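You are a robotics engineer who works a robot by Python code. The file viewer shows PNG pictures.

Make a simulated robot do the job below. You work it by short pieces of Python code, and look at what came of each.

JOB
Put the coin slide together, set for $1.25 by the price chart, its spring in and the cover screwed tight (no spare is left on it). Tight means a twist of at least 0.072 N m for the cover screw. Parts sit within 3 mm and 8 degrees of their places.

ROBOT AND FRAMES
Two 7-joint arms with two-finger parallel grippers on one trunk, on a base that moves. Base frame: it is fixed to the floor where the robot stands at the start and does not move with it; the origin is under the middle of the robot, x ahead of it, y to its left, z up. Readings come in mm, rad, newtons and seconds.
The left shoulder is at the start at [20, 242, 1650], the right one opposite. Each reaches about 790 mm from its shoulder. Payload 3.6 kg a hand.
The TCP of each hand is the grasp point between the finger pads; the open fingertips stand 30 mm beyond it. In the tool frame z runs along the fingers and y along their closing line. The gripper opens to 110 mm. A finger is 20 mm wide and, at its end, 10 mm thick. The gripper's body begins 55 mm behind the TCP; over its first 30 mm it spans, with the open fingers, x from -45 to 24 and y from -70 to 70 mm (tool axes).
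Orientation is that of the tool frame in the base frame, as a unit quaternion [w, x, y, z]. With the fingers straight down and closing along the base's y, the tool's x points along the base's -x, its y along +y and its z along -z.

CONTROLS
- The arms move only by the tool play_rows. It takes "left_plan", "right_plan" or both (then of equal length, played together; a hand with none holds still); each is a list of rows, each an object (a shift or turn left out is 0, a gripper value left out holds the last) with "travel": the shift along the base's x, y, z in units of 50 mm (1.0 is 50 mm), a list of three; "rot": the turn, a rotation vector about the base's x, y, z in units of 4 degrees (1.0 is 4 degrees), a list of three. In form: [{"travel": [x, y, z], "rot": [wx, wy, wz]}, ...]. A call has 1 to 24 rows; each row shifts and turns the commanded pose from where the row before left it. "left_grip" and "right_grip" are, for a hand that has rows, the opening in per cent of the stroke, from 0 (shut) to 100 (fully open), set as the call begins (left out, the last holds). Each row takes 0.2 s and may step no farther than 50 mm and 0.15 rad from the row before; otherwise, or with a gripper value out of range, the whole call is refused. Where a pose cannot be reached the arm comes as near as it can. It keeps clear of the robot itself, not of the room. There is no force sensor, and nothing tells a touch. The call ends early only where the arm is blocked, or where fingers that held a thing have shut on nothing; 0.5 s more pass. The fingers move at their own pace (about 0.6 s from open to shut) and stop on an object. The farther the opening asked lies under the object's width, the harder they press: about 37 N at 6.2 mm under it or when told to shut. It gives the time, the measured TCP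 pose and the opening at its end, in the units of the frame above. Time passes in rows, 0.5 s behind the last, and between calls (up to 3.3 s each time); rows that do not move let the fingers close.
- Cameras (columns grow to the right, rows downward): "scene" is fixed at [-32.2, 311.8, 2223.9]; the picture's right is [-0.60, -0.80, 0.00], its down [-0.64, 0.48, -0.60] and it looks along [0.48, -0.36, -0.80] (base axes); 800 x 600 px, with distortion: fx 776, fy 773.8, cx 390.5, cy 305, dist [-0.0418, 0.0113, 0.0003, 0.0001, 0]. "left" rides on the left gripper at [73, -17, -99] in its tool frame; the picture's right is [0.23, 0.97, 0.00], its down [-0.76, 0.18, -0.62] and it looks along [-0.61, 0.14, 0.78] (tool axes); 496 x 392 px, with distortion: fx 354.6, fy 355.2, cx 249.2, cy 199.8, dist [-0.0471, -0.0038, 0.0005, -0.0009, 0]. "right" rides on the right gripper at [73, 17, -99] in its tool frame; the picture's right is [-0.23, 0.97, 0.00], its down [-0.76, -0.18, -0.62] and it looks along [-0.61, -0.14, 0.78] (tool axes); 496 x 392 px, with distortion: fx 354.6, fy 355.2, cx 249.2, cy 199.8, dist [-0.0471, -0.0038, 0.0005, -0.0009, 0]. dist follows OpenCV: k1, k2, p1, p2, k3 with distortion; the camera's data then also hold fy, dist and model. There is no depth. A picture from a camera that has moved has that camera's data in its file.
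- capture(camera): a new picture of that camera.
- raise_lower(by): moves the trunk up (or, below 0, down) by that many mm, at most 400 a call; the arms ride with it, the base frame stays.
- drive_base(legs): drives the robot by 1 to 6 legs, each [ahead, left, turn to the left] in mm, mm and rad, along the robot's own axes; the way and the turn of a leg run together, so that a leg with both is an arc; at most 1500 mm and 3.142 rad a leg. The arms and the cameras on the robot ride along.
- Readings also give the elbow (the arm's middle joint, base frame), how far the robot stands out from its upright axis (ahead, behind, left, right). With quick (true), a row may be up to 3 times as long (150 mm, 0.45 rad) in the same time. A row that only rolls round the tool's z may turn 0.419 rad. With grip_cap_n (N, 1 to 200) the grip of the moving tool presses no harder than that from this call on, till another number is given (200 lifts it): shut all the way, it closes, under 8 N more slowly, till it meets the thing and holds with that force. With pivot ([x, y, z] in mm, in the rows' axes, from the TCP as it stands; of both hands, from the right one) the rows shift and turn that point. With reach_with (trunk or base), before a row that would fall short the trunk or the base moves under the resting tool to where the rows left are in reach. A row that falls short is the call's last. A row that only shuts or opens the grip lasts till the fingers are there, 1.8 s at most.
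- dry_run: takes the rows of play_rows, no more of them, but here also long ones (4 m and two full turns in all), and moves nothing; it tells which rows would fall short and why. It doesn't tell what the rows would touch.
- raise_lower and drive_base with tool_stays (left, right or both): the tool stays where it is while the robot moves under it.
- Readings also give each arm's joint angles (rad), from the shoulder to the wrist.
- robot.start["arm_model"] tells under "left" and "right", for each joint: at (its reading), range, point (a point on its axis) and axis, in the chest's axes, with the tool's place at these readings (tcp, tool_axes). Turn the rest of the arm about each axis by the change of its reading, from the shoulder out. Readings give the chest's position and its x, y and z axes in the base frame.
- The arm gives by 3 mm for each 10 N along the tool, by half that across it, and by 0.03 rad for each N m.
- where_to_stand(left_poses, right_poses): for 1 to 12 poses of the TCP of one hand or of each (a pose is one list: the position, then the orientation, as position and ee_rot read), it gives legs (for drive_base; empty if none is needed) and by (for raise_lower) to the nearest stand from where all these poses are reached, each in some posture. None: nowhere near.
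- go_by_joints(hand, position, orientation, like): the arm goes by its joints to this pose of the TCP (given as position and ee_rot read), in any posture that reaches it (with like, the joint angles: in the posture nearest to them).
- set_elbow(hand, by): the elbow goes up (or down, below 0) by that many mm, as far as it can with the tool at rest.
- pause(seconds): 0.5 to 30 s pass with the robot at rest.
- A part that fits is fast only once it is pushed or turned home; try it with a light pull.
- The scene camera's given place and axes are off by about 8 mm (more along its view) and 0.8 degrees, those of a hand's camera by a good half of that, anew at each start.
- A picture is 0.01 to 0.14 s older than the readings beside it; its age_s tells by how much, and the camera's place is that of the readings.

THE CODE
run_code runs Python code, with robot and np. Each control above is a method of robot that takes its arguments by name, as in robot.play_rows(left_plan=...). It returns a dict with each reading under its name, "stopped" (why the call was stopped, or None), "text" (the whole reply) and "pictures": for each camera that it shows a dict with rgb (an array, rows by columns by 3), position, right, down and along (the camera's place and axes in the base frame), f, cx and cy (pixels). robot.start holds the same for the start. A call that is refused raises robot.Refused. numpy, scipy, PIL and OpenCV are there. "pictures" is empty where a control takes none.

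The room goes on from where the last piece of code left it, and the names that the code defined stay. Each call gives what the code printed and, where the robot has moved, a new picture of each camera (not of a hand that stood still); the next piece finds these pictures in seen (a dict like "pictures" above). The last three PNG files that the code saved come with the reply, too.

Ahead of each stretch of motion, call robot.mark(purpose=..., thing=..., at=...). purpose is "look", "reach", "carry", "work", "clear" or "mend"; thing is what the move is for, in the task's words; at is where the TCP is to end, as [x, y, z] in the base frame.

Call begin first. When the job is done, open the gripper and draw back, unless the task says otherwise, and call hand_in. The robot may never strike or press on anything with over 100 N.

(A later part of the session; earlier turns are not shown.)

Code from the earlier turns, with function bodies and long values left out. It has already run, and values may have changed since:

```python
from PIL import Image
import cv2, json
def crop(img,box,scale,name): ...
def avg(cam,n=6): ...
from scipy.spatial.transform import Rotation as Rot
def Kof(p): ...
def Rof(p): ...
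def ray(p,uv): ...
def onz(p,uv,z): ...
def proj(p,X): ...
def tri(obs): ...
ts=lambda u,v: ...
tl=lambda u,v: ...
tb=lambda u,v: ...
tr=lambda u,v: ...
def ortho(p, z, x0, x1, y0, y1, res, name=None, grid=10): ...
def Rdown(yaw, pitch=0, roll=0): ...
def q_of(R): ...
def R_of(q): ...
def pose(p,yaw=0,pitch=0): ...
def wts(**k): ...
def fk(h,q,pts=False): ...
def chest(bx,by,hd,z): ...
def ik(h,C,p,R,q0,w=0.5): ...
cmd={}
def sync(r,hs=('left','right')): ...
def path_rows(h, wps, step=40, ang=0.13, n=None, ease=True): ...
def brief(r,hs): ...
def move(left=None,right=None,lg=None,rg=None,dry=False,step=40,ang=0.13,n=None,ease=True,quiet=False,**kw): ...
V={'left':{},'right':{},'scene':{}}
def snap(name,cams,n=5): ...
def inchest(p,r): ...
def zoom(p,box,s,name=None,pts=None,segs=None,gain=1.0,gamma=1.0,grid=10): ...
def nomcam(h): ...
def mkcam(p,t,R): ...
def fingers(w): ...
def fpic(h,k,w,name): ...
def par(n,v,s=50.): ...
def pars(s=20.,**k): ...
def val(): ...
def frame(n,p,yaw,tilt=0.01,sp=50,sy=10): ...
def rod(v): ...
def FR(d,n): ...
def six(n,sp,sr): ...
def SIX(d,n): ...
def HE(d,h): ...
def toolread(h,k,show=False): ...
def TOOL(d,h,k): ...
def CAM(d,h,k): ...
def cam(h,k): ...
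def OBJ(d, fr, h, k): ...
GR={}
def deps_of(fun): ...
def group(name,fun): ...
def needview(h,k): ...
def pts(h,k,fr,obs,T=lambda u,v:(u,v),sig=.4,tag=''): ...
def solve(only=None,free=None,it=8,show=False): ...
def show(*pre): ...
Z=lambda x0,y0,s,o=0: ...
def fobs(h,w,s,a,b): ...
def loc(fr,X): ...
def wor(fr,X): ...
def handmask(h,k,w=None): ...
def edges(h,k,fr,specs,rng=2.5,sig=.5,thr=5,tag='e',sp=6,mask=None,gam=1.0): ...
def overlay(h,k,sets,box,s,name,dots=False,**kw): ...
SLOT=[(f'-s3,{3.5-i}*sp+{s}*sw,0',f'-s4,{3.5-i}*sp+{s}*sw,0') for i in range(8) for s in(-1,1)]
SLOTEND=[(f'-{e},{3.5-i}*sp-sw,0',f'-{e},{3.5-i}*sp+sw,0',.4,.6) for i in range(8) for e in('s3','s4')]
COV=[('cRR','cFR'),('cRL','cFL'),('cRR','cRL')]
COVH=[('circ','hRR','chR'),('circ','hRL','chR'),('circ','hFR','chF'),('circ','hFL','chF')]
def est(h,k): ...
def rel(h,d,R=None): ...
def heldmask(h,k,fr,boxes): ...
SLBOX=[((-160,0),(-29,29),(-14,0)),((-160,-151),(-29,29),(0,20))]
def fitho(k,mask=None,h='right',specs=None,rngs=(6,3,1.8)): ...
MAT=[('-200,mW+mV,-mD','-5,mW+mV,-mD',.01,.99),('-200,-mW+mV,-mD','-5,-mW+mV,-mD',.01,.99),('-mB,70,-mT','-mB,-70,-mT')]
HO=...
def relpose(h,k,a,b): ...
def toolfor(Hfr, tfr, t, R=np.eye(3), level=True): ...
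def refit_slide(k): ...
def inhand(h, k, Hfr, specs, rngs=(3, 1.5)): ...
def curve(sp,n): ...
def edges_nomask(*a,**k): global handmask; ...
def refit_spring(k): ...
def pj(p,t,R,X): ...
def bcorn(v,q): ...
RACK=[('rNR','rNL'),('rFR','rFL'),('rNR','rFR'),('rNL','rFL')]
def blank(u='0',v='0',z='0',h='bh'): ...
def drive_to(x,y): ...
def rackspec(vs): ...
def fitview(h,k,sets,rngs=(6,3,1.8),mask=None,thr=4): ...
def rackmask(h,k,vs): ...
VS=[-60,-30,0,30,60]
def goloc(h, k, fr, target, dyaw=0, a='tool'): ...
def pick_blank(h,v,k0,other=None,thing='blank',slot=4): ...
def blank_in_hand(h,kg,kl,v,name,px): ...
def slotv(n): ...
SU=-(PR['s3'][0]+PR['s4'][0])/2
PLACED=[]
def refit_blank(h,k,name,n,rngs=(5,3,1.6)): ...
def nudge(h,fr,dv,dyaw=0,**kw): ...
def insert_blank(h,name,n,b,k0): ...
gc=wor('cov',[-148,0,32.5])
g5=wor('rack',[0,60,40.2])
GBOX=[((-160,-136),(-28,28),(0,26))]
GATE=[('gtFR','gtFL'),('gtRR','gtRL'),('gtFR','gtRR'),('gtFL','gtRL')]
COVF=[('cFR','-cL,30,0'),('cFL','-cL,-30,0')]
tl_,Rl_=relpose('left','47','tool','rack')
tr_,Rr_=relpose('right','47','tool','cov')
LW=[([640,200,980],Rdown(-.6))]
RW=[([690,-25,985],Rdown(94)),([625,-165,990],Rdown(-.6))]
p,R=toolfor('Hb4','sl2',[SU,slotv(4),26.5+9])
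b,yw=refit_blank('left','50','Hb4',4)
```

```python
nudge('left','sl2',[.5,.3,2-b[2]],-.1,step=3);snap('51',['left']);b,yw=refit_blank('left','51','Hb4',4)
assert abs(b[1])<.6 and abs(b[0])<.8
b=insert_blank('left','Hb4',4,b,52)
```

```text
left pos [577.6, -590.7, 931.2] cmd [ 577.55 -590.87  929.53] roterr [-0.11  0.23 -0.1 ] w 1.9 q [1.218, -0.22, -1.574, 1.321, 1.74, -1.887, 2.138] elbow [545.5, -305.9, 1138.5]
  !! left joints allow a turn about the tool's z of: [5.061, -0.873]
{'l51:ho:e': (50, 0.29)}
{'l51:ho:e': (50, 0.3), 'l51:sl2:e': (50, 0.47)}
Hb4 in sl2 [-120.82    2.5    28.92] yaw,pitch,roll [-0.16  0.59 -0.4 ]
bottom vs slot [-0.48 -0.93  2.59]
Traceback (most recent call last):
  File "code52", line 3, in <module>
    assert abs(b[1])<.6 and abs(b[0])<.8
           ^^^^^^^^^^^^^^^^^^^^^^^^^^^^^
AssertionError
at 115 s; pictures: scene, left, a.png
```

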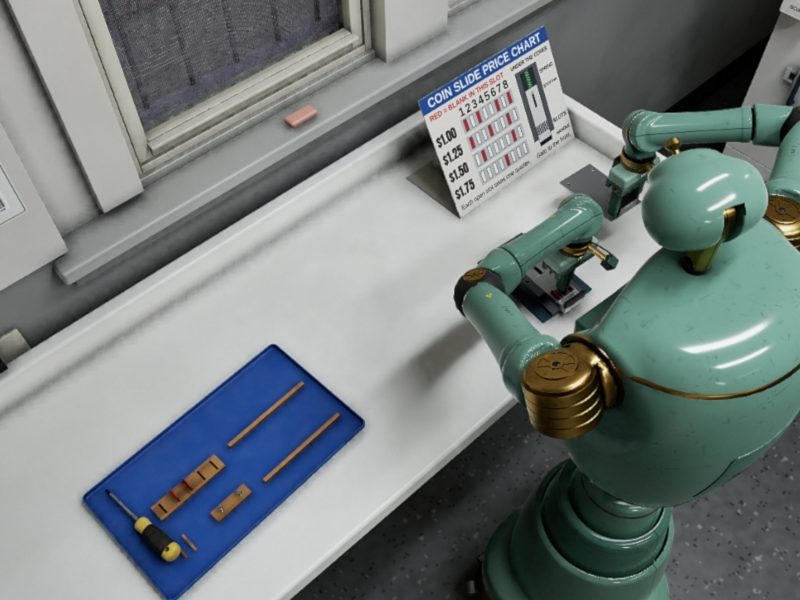

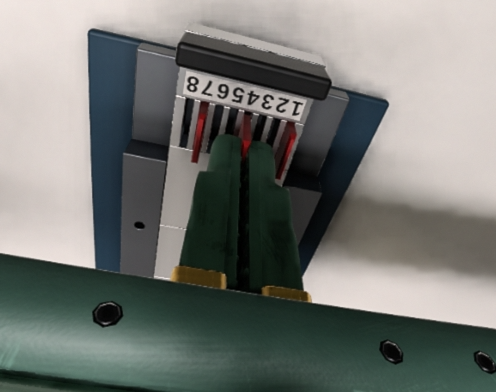

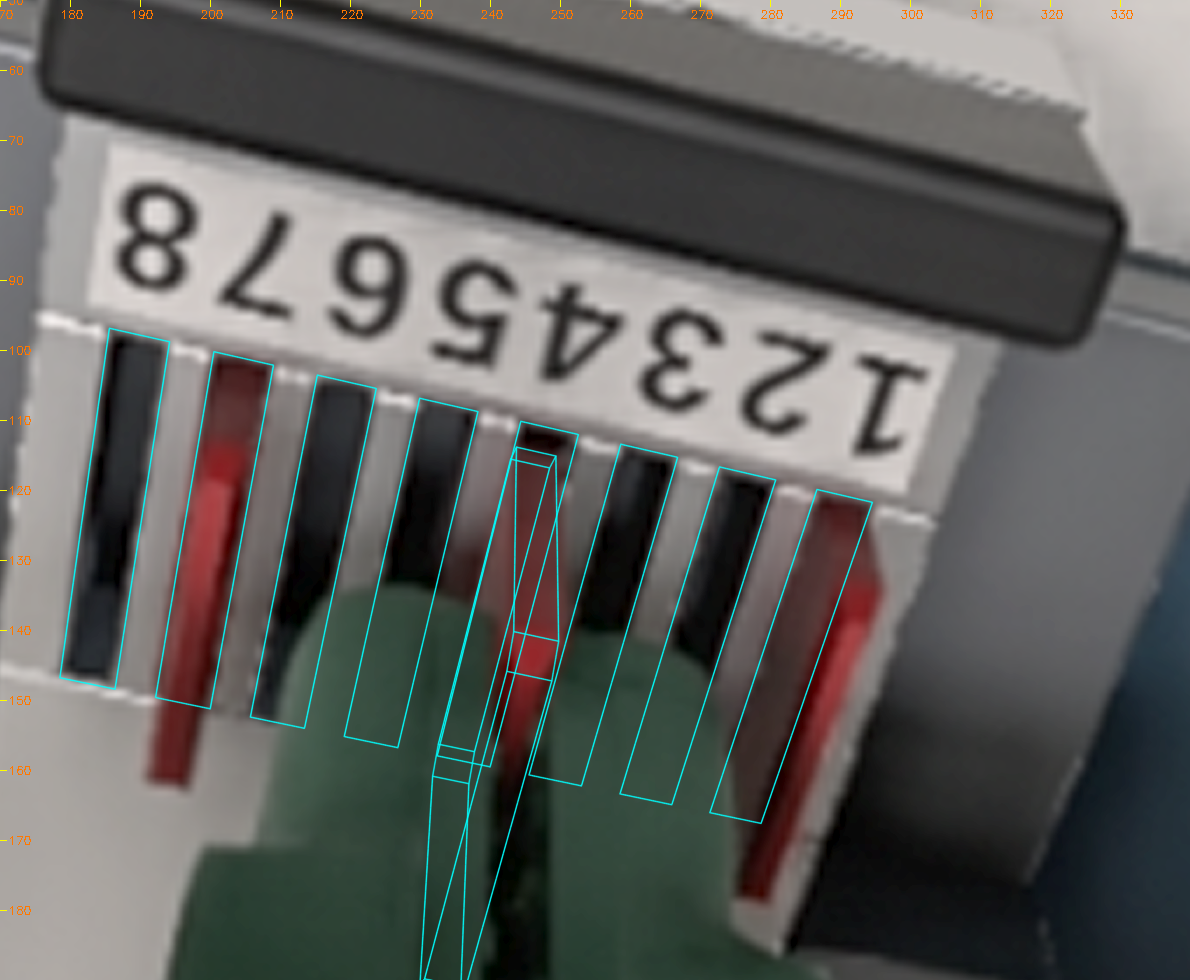

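```python
nudge('left','sl2',[.4,.9,-1.5],0,step=3);snap('52',['left']);b,yw=refit_blank('left','52','Hb4',4)
assert abs(b[1])<.6 and abs(b[0])<.8
b=insert_blank('left','Hb4',4,b,53)
```

```text
left pos [578.3, -589.9, 928.0] cmd [ 577.95 -589.98  928.03] roterr [-0.11  0.23 -0.1 ] w 1.9 q [1.215, -0.216, -1.576, 1.323, 1.735, -1.883, 2.135] elbow [545.1, -305.2, 1137.8]
  !! left joints allow a turn about the tool's z of: [5.061, -0.873]
{'l52:ho:e': (49, 0.34)}
{'l52:ho:e': (49, 0.34), 'l52:sl2:e': (46, 0.45)}
Hb4 in sl2 [-120.5     3.14   27.56] yaw,pitch,roll [-0.14  0.58 -0.4 ]
bottom vs slot [-0.16 -0.3   1.23]
left pos [579.4, -589.6, 922.7] cmd [ 578.07 -589.77  922.79] roterr [-0.11  0.46  0.02] w 1.9 q [1.204, -0.22, -1.58, 1.309, 1.721, -1.871, 2.121] elbow [542.9, -302.1, 1136.2]
  !! left joints allow a turn about the tool's z of: [5.061, -0.873]
{'l53:ho:e': (46, 0.39)}
{'l53:ho:e': (46, 0.38), 'l53:sl2:e': (45, 0.42)}
Hb4 in sl2 [-119.94    3.41   21.57] yaw,pitch,roll [-0.12  0.68 -0.39]
bottom vs slot [ 0.36 -0.02 -4.76]
left pos [578.1, -589.6, 914.3] cmd [ 577.89 -589.76  914.25] roterr [-0.11  0.34 -0.1 ] w 1.9 q [1.189, -0.22, -1.587, 1.295, 1.7, -1.855, 2.105] elbow [543.1, -302.7, 1129.7]
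  !! left joints allow a turn about the tool's z of: [5.061, -0.873]
{'l54:ho:e': (45, 0.33)}
{'l54:ho:e': (45, 0.47), 'l54:sl2:e': (38, 0.53)}
Hb4 in sl2 [-120.24    3.49   13.45] yaw,pitch,roll [-0.05  0.55 -0.06]
bottom vs slot [  0.12   0.21 -12.87]
at 118 s; pictures: scene, left, a.png, b.png
```

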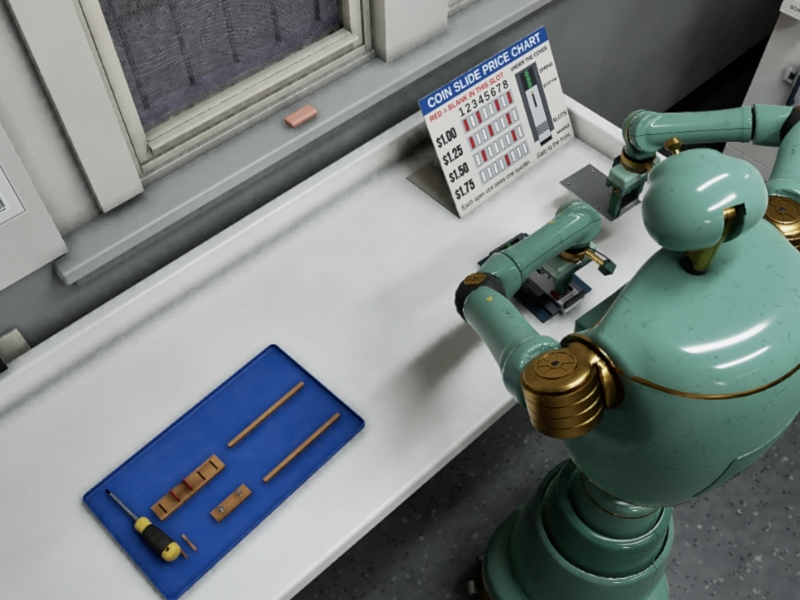

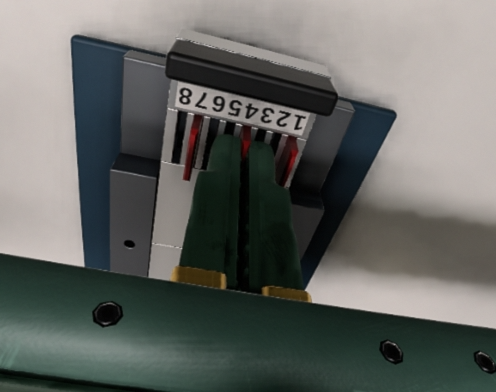

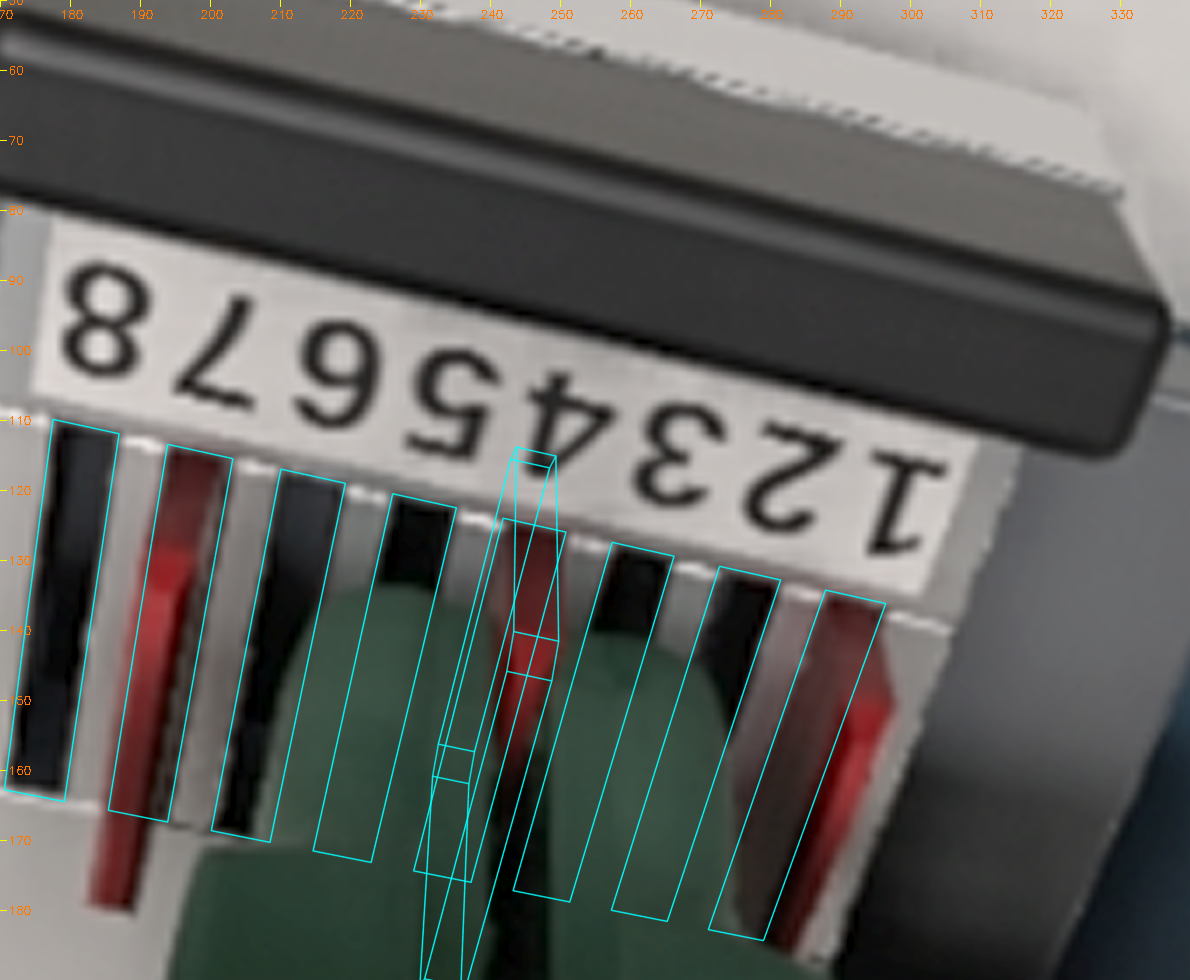

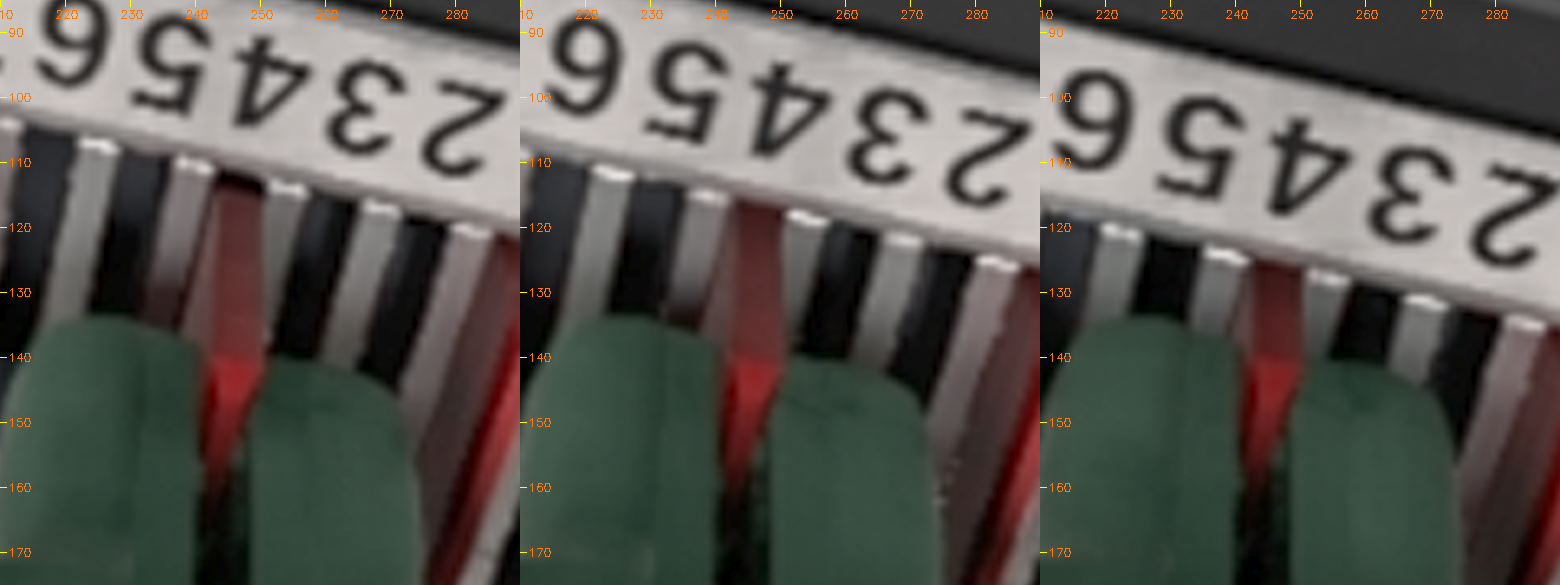

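```python
robot.mark(purpose='clear',thing='blank in slot 4',at=[615,-370,975])
r=move(left=rel('left',[0,0,-.7]),lg=7,quiet=True);PLACED.append(4)
r=move(left=rel('left',[0,0,42]),step=20,quiet=True);snap('55',['left','right'])
frame('Hcv',[147.1,0,-33.4],0,tilt=.4,sp=2,sy=1)
par('cT',4,.5)
COVALL=COV+COVF+[('gtFR','gtFL'),('gtRR','gtRL')]
GBOX2=[((-160,-136),(-28,28),(0,26))]
for k in('46','47','48'):
    for rg in(3,1.8): edges('right',k,'cov',COVALL,rg,tag='g');solve(only=lambda g:g.startswith('r'+k+':'),free=lambda n:n.startswith('vr'+k+'_'))
group('linkHcv',lambda d:np.r_[(OBJ(d,'Hcv','right','48')[0]+OBJ(d,'Hcv','right','48')[1]@[-147,0,0]-FR(d,'cov')[0]-FR(d,'cov')[1]@[-147,0,0])/.2,np.degrees(cv2.Rodrigues(OBJ(d,'Hcv','right','48')[1].T@FR(d,'cov')[1])[0].ravel())/np.array([.15,.4,.08])])
for rg in(3,1.8):
    for k in('49','55'): edges('right',k,'Hcv',COVALL,rg)
    solve()
show('Hcv','cL','cW','chf','chr','chF','g','ho_','hL')
p,R=toolfor('Hcv','ho',[0,0,26])
robot.mark(purpose='carry',thing='cover',at=(p-[0,0,22]).tolist())
r=move(left=[([615,-370,975],Rdown(8.54))],right=[(p+[0,-15,22],R),(p,R)],lg=22,step=32);snap('56',['right','scene'])
CBOX=[((-160,0),(-50,50),(-4,0))]+GBOX
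def refit_cover(k,rngs=(6,3,1.8)):
    mk=lambda:heldmask('right',k,'Hcv',CBOX)
    m2=lambda:mk()|heldmask('right',k,'sl2',[((-160,-151),(-29,29),(0,20))]+[((SU-12.5,SU+12.5),(slotv(i)-2.2,slotv(i)+2.2),(0,13)) for i in PLACED])
    fitview('right',k,[('ho',MAT+[('fFL','oFLb'),('fFR','oFRb')])],mask=lambda:mk()|heldmask('right',k,'sl2',SLBOX),rngs=rngs,thr=2)
    fitview('right',k,[('sl2',SLOT+SLOTEND)],mask=m2,rngs=(2,1.6))
    inhand('right',k,'Hcv',COVALL)
    t,R=relpose('right',k,'Hcv','ho');print('dowel holes',t+R@[-20,0,-4]-[-20,0,0],'screw holes',t+R@[-115,0,-4]-[-115,0,0])
    overlay('right',k,[('ho',HO),('Hcv',COVALL)],(70,10,430,300),4,'a.png',gamma=.7,grid=20);return t,R
t,R=refit_cover('56')
zoom(V['left']['55'],(100,10,380,260),4,'b.png',gamma=.7);
```

```text
Hcv_x=146.48±0.25  Hcv_y=-0.17±0.25  Hcv_z=-33.68±0.56  Hcv_yaw=-0.02±0.10  Hcv_rx=-0.36±0.14  Hcv_ry=0.39±0.14
cL=159.42±0.14
cW=50.09±0.05
chf=114.99±0.11
chr=19.95±0.13
chF=3.12±0.07
gW=27.55±0.09  gL=22.85±0.06  gH=26.28±0.10
ho_x=757.65±0.23  ho_y=-595.67±0.20  ho_z=880.96±0.40  ho_yaw=-0.56±0.05
hL=159.69±0.13
left pos [613.6, -370.4, 974.1] cmd [ 615. -370.  975.] roterr [ 0.11  0.01 -0.16] w 21.1 q [1.316, 0.482, -1.506, 1.932, 1.887, -1.937, 2.218] elbow [545.9, -89.7, 1171.1]
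right pos [611.9, -595.7, 940.5] cmd [ 611.18 -594.12  940.62] roterr [0.12 0.23 0.08] w 55.5 q [1.489, 0.663, -1.819, 1.991, 1.759, -1.559, 1.847] elbow [530.7, -861.1, 1212.0]
  !! left joints allow a turn about the tool's z of: [5.585, -0.873]
  !! right joints allow a turn about the tool's z of: [1.222, -4.887]
{'r56:ho:e': (49, 1.14)}
{'r56:ho:e': (49, 1.54), 'r56:sl2:e': (78, 0.69)}
shift in hand [-1.59  1.85  4.22  0.28  0.34 -0.82]
Hcv in ho [ 0.93 -0.27 24.95] yaw,pitch,roll [0.08 0.75 0.12]
dowel holes [ 0.88 -0.29 21.21] screw holes [ 0.89 -0.42 22.46]
at 122 s; pictures: scene, right, left, a.png, b.png
```

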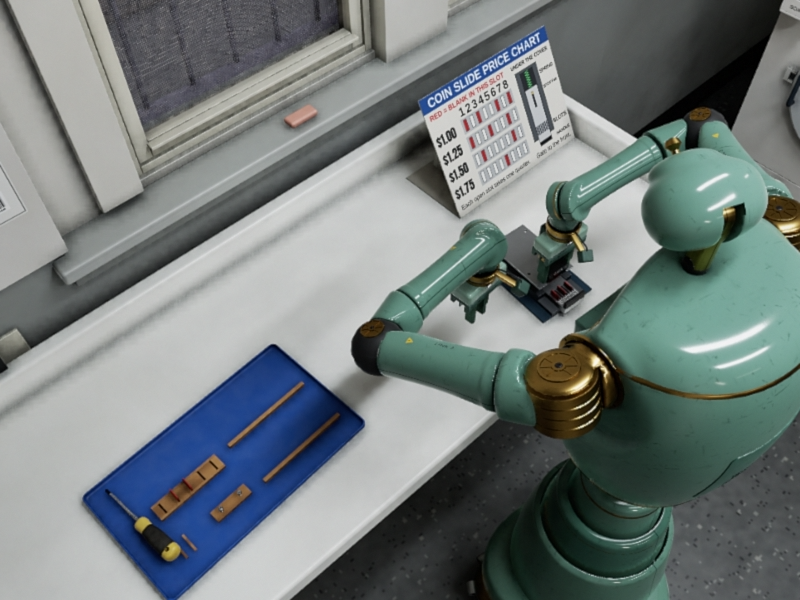

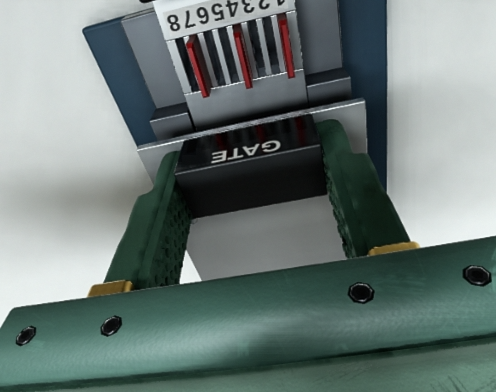

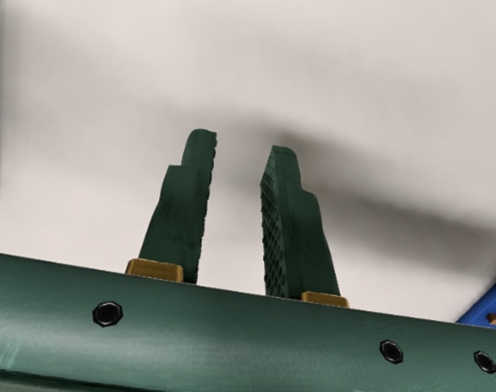

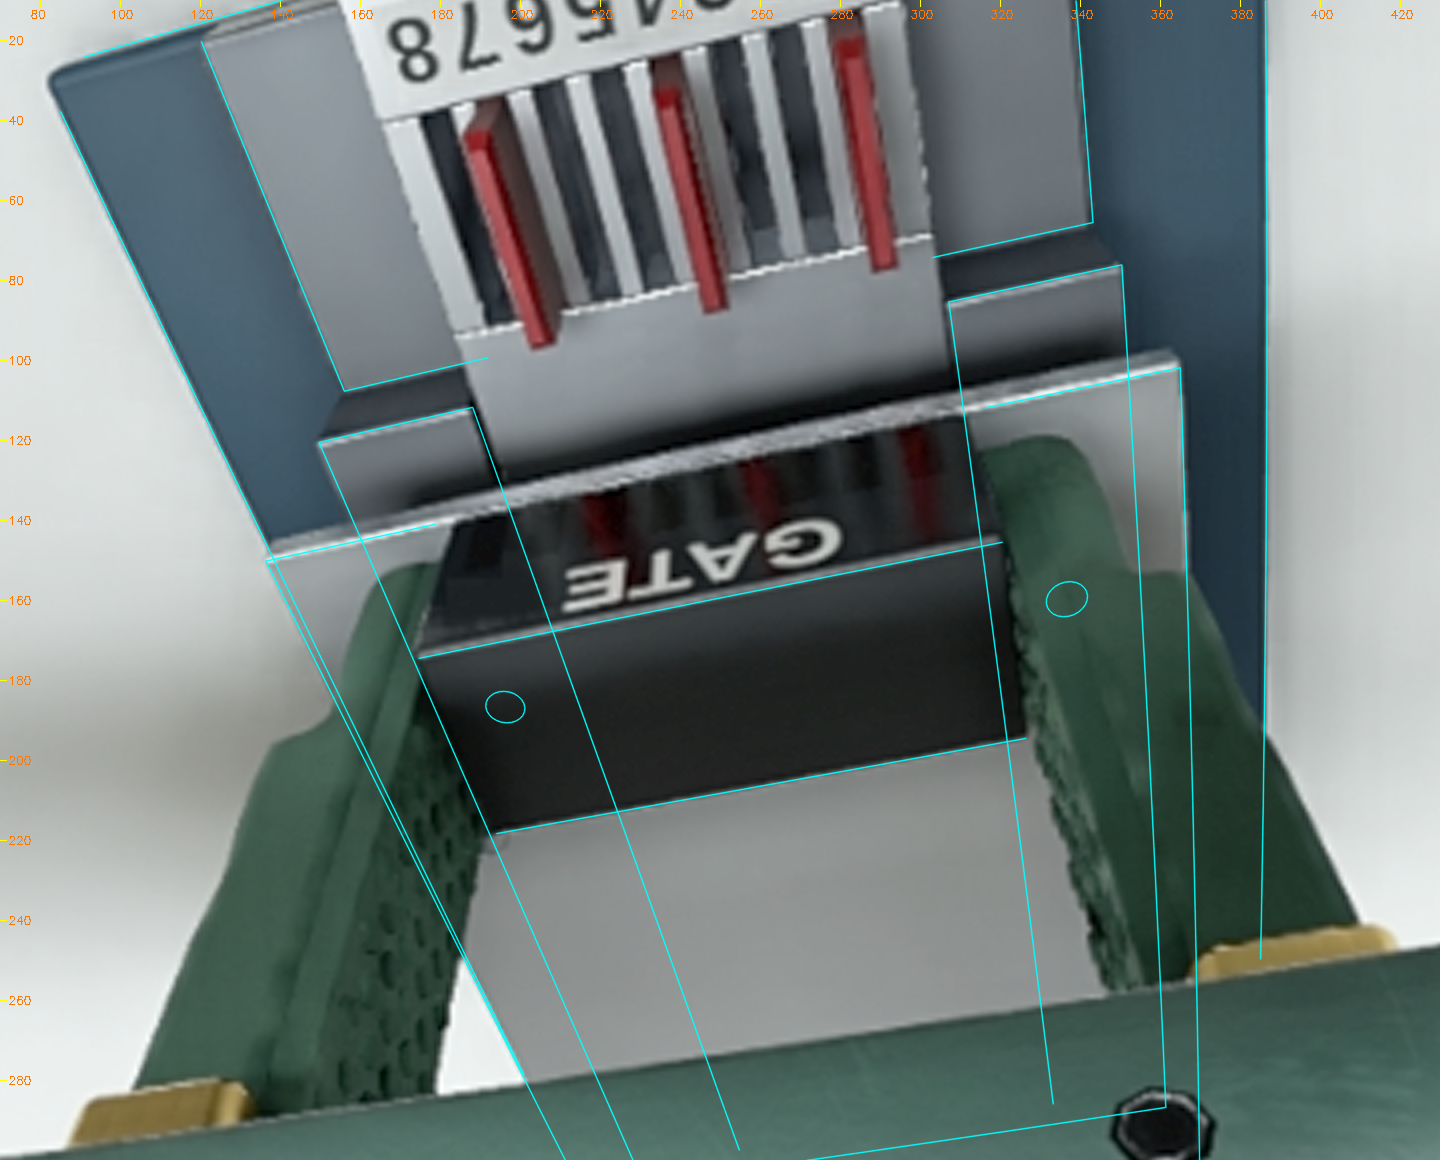

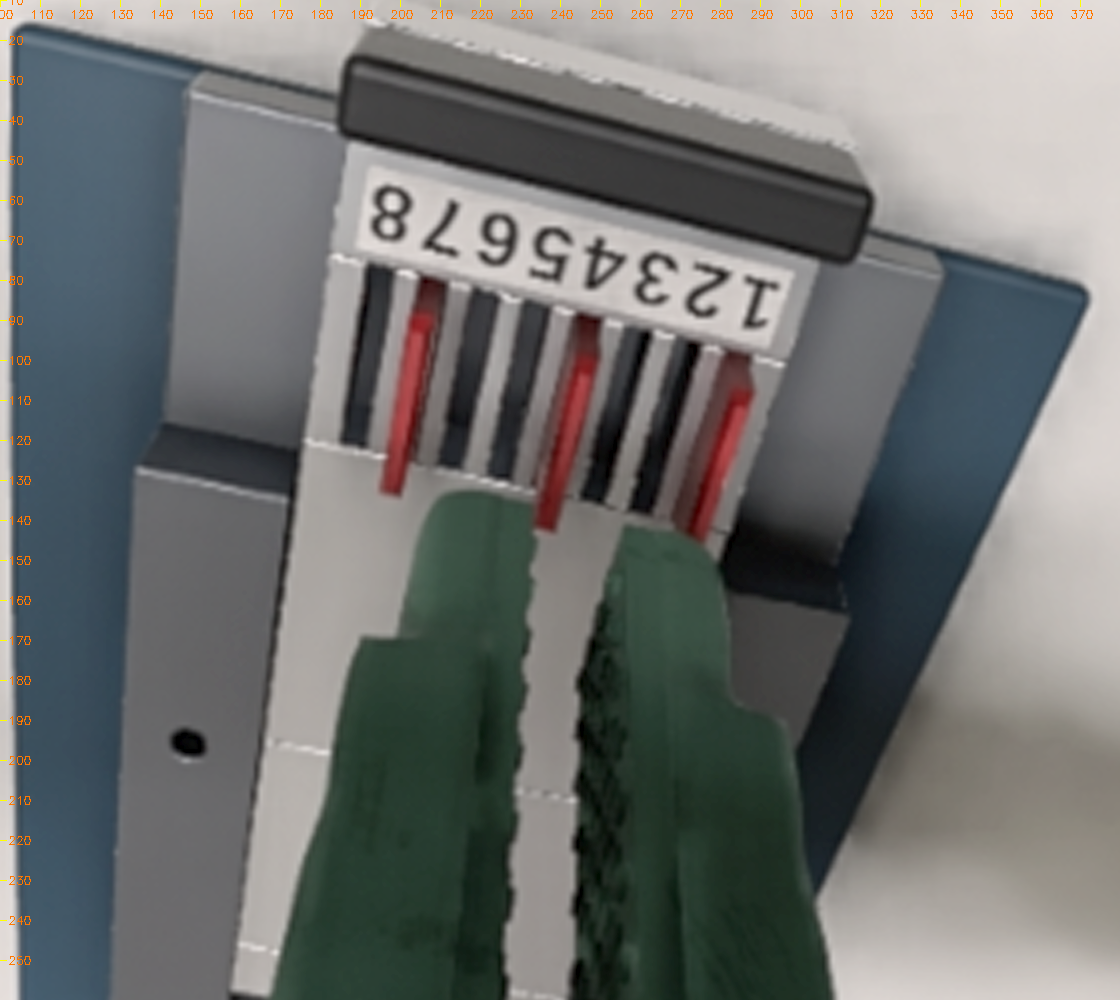

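```python
GR.pop('r56:sl2:e');V['right']['56']['me']={}
HOF=MAT+[('fFL','oFLb'),('fFR','oFRb'),('oFL','-140,hW,0'),('oFR','-140,-hW,0'),('oFLb','iFLb',.1,.7),('oFRb','iFRb',.1,.7)]
mk=lambda:heldmask('right','56','Hcv',CBOX)|heldmask('right','56','sl2',SLBOX)
fitview('right','56',[('ho',HOF)],mask=mk,rngs=(3,2,2),thr=2);t,R=relpose('right','56','Hcv','ho');show('vr56');print(GR['r56:ho:e'][0](val())*.5)
overlay('right','56',[('ho',HOF),('Hcv',COVALL+COVH)],(70,10,230,290),4.5,'a.png',gamma=.7,dots=True);overlay('right','56',[('ho',HOF),('Hcv',COVALL)],(280,0,410,200),6,'b.png',gamma=.7,dots=True)
Image.fromarray(np.vstack([np.hstack([zoom(V['right'][k],bx,8,gamma=.7) for k in('48','55','56')]) for bx in((130,135,195,180),(315,90,380,135),(165,205,230,250))])).save('c.png')
```

```text
{'r56:ho:e': (60, 1.11)}
Hcv in ho [ 0.64  0.21 25.02] yaw,pitch,roll [ 0.08  0.73 -0.2 ]
vr56_x=-0.48±0.17  vr56_rx=0.06±0.09  vr56_y=1.53±0.16  vr56_ry=0.09±0.11  vr56_z=0.31±0.13  vr56_rz=-0.01±0.06
[ 0.2   0.2   0.1   0.1   0.2   0.2   0.1  -0.    0.1   0.1   0.19  0.19  0.19 -0.3  -0.3  -0.3  -0.2  -0.3  -0.2  -0.2  -0.2  -0.1  -0.11 -0.31
 -0.31 -0.01 -0.01 -1.5  -1.5  -1.6   0.6   0.2  -1.4  -1.5  -1.3  -1.3   0.4   0.3   0.4   0.4   0.3   0.4   0.3   0.4   0.3   0.2   0.3   0.3
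  0.3   0.3   0.3  -0.4  -0.6   0.    0.1   0.2   0.   -0.09 -0.2  -0.3 ]
at 122 s; pictures: a.png, b.png, c.png
```

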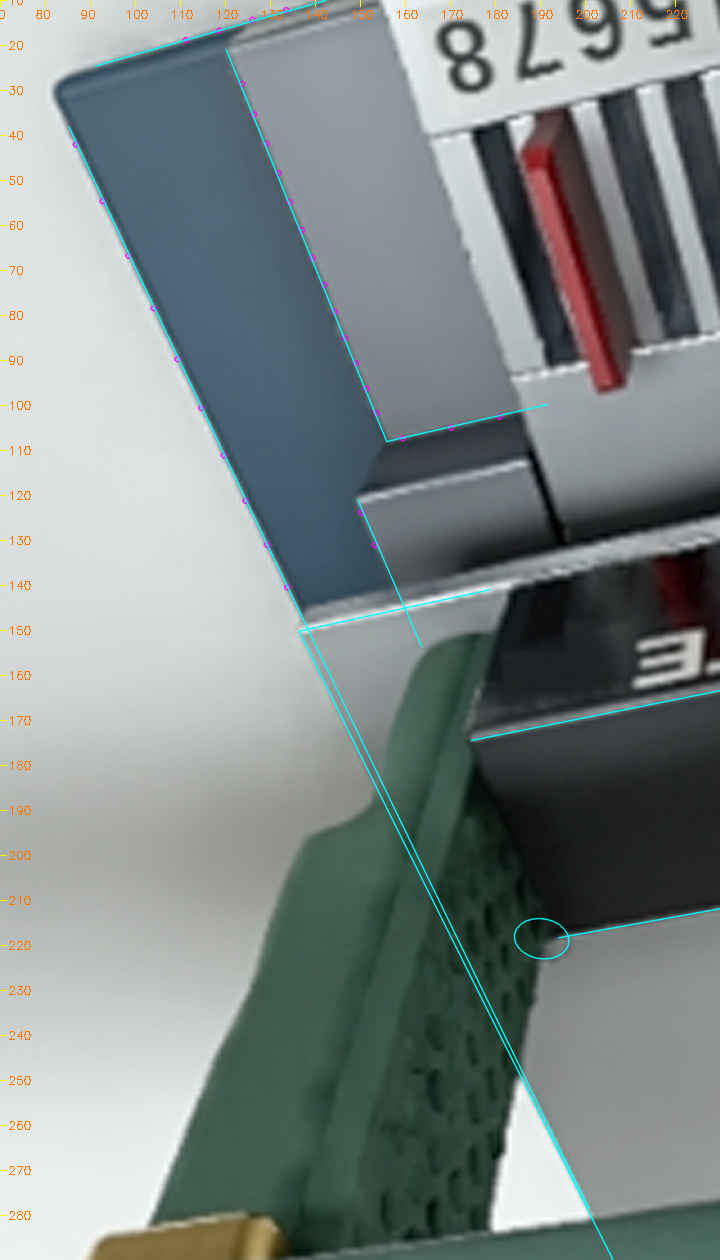

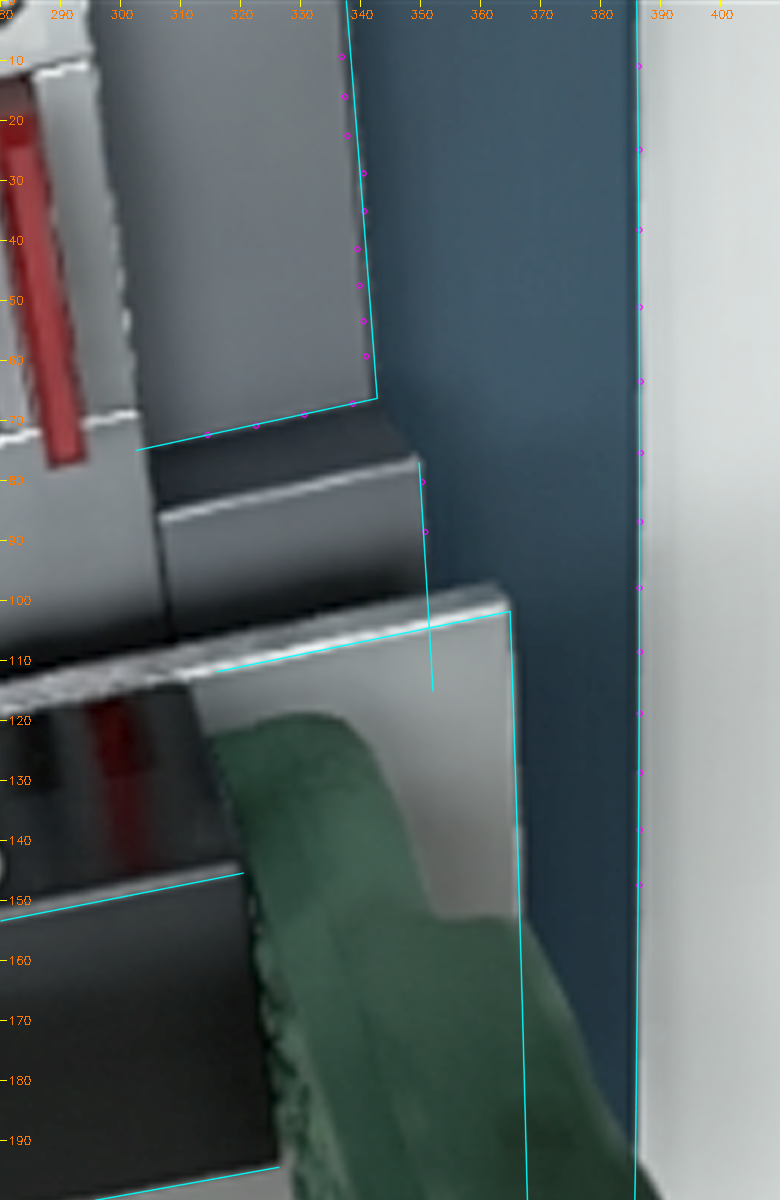

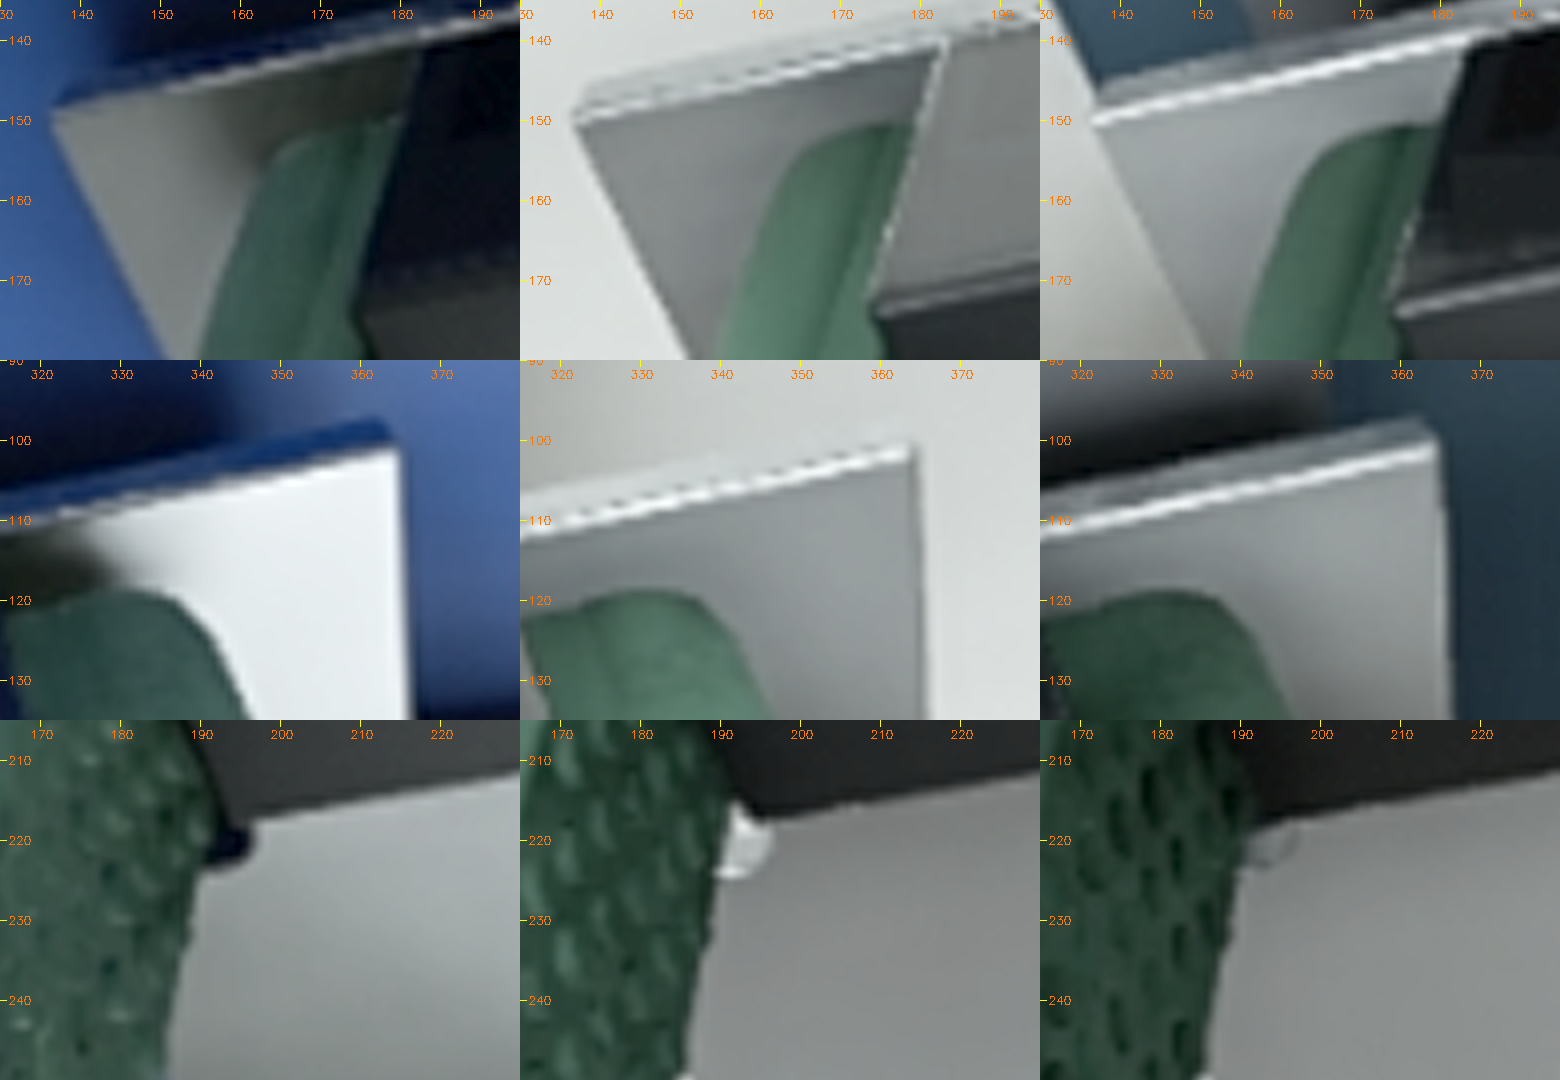

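```python
HOF=[s for s in HOF if s!=('fFL','oFLb')]
def refit_cover(k,rngs=(5,3,1.8)):
    mk=lambda:heldmask('right',k,'Hcv',CBOX)|heldmask('right',k,'sl2',SLBOX)
    fitview('right',k,[('ho',HOF)],mask=mk,rngs=rngs,thr=2)
    t,R=relpose('right',k,'Hcv','ho');a=t+R@[-20,0,-4]-[-20,0,0];c=t+R@[-147,0,-4]-[-147,0,0];print('dowel holes',a,'gate',c)
    overlay('right',k,[('ho',HOF),('Hcv',COVALL)],(70,10,430,300),4,'a.png',gamma=.7,grid=20)
    if k in V['scene']: zoom(V['scene'][k],(465,210,605,330),8,'b.png',gamma=.7)
    return a,c,R
a,c,R=refit_cover('56',(2,))
l21,l24=cam('left','21'),cam('left','24')
X,e=tri([(l21,Z(0,0,5)(143,470)),(l24,Z(80,10,4)(196,735))]);print('dowel tip',loc('ho',X),e)
Rf=FR(val(),'ho')[1]
r=move(right=[(cmd['right'][0]+Rf@[-c[0],-c[1],13-c[2]],Rot.from_euler('y',-.45,degrees=True)*cmd['right'][1])],step=5);snap('57',['right','scene']);a,c,R=refit_cover('57')
```

```text
{'r56:ho:e': (51, 0.43)}
Hcv in ho [ 0.64  0.15 24.98] yaw,pitch,roll [ 0.13  0.68 -0.1 ]
dowel holes [ 0.59  0.1  21.22] gate [ 0.6  -0.19 22.74]
dowel tip [-19.58 -40.13   6.63] [0.16, 0.16]
right pos [611.2, -595.1, 930.6] cmd [ 610.58 -593.93  930.89] roterr [-0.12 -0.12  0.08] w 55.5 q [1.466, 0.661, -1.827, 1.991, 1.716, -1.545, 1.855] elbow [530.6, -858.3, 1207.3]
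  !! right joints allow a turn about the tool's z of: [1.222, -4.887]
{'r57:ho:e': (49, 0.48)}
Hcv in ho [-0.53 -0.4  16.6 ] yaw,pitch,roll [ 0.08 -0.03 -0.33]
dowel holes [-0.52 -0.46 12.58] gate [-0.52 -0.64 12.51]
at 123 s; pictures: scene, right, a.png, b.png
```

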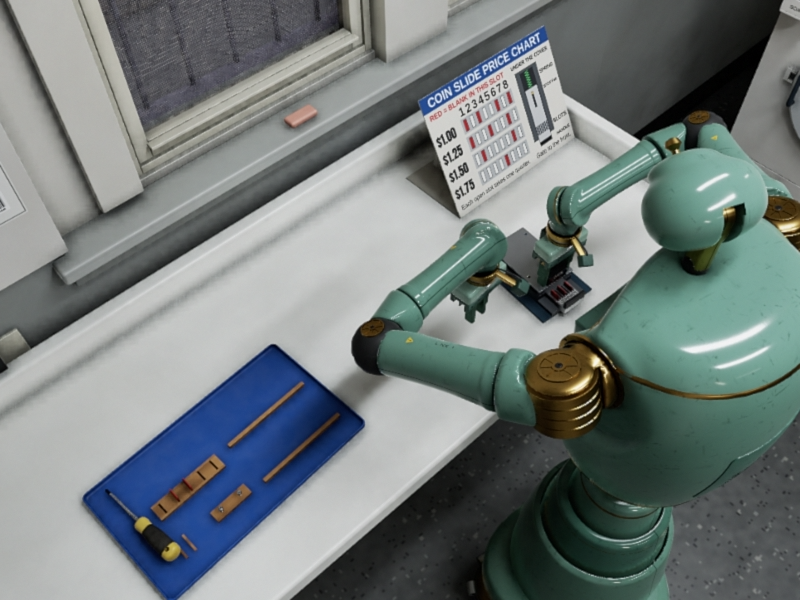

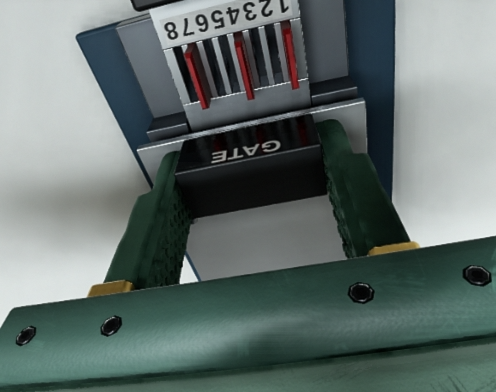

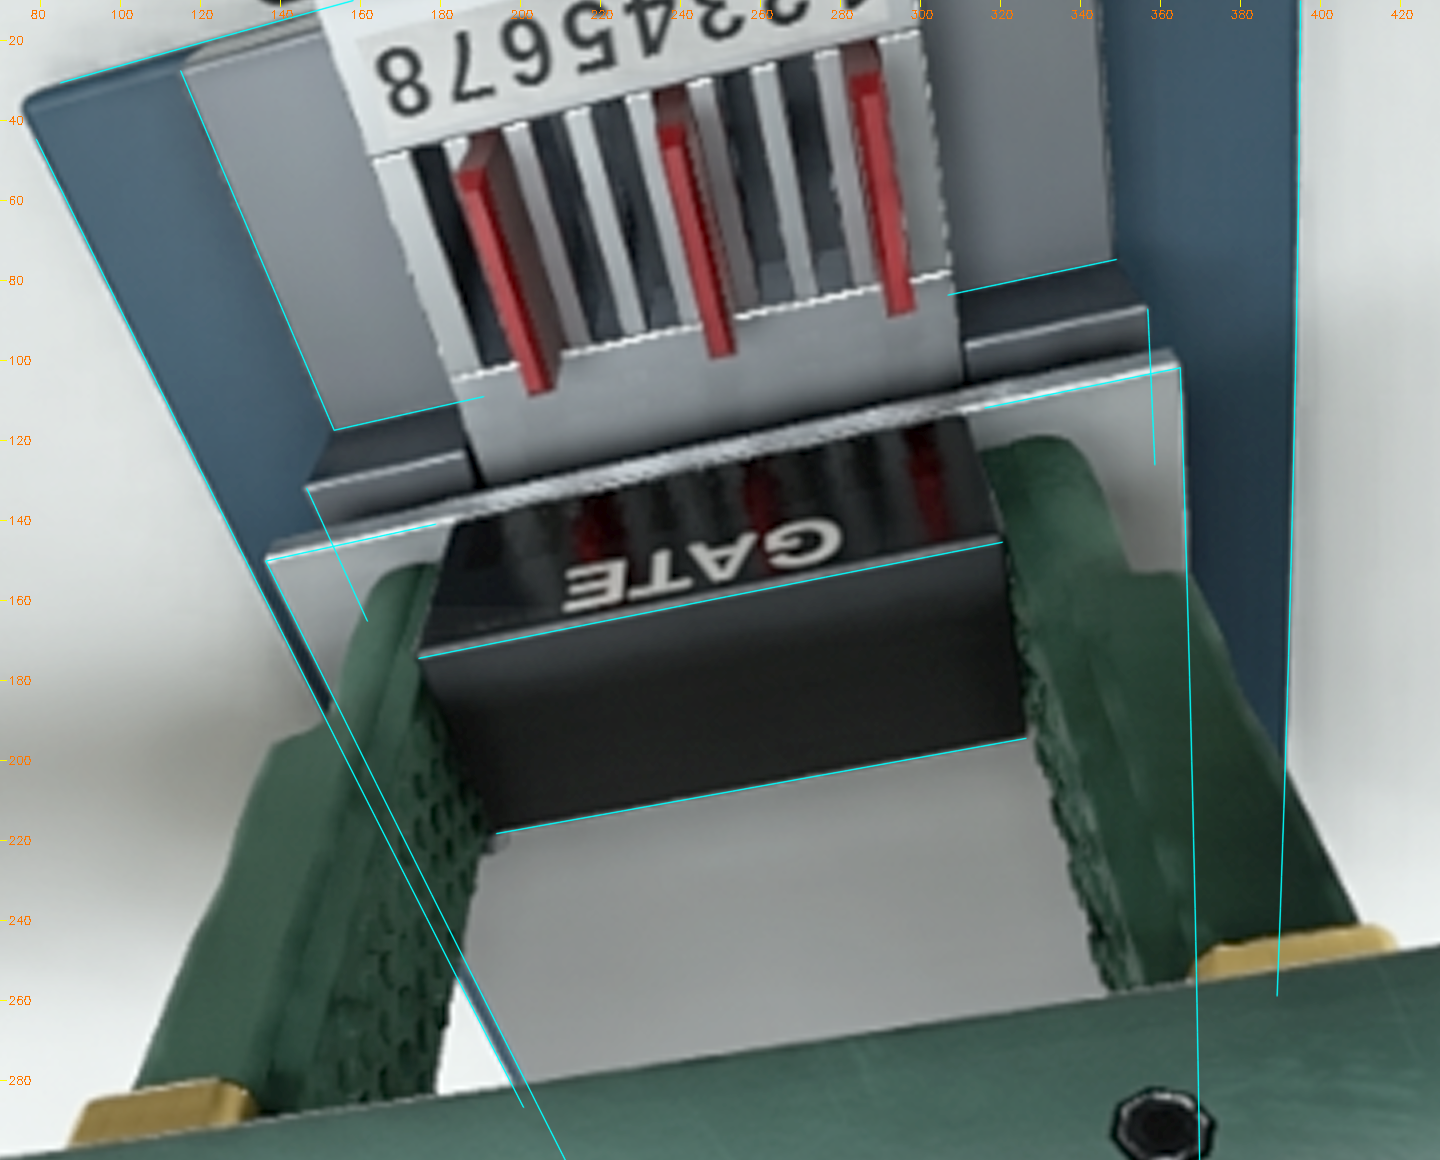

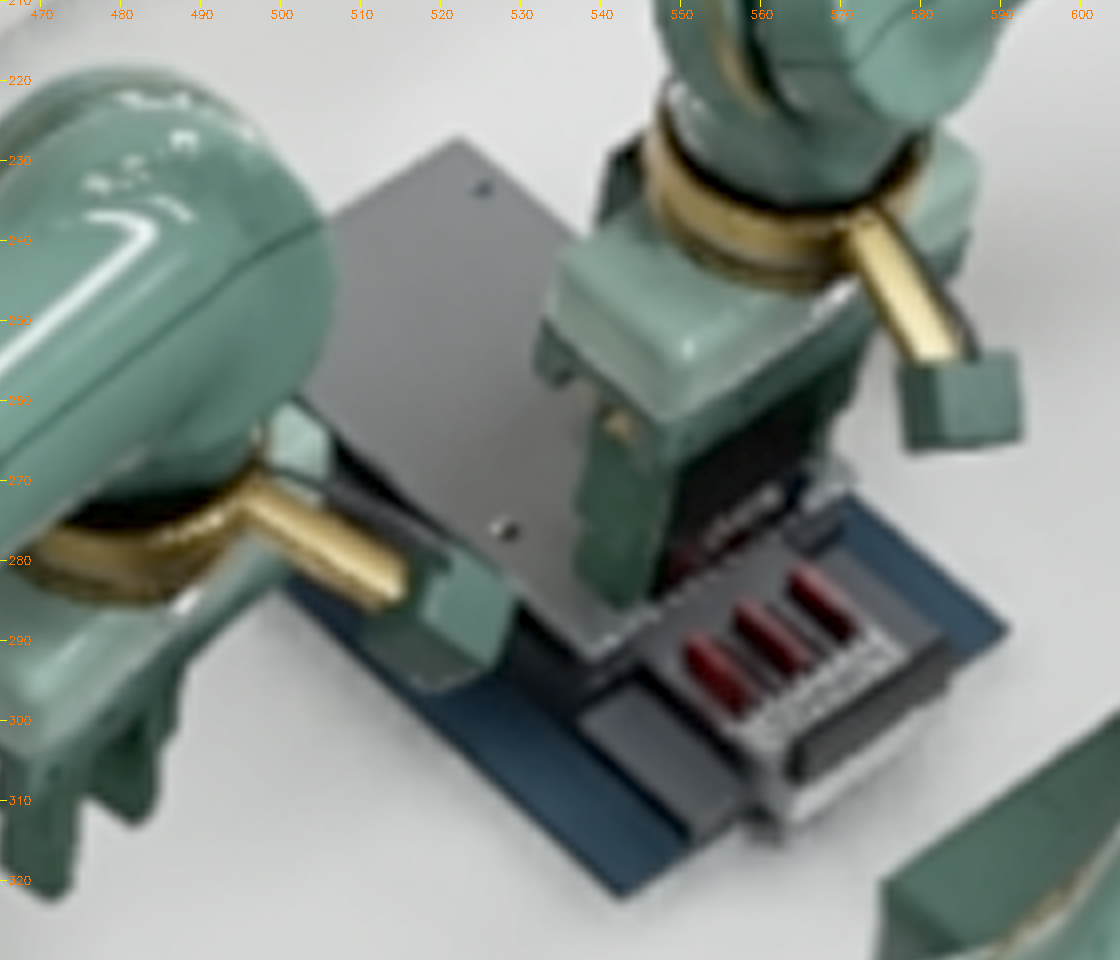

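```python
c0=cmd['right'][0]
r=move(right=[(c0+Rf@[.5,.55,-3],None),(c0+Rf@[.5,.55,-10],None)],step=3);snap('58',['right','scene']);a,c,R=refit_cover('58')
Image.fromarray(np.vstack([np.hstack([zoom(V['right'][k],bx,8,gamma=.7) for k in('56','57','58')]) for bx in((130,135,195,180),(315,90,380,135),(165,205,230,250))])).save('c.png')
```

```text
right pos [611.9, -594.8, 922.2] cmd [ 611.08 -593.39  920.89] roterr [-0.12 -0.12  0.08] w 55.5 q [1.442, 0.653, -1.831, 1.97, 1.689, -1.529, 1.845] elbow [530.7, -857.4, 1202.7]
  !! right joints allow a turn about the tool's z of: [1.222, -4.887]
{'r58:ho:e': (48, 0.47)}
Hcv in ho [0.26 0.13 6.51] yaw,pitch,roll [ 0.11 -0.05 -0.24]
dowel holes [0.26 0.08 2.49] gate [ 0.26 -0.16  2.37]
at 124 s; pictures: scene, right, a.png, b.png, c.png
```

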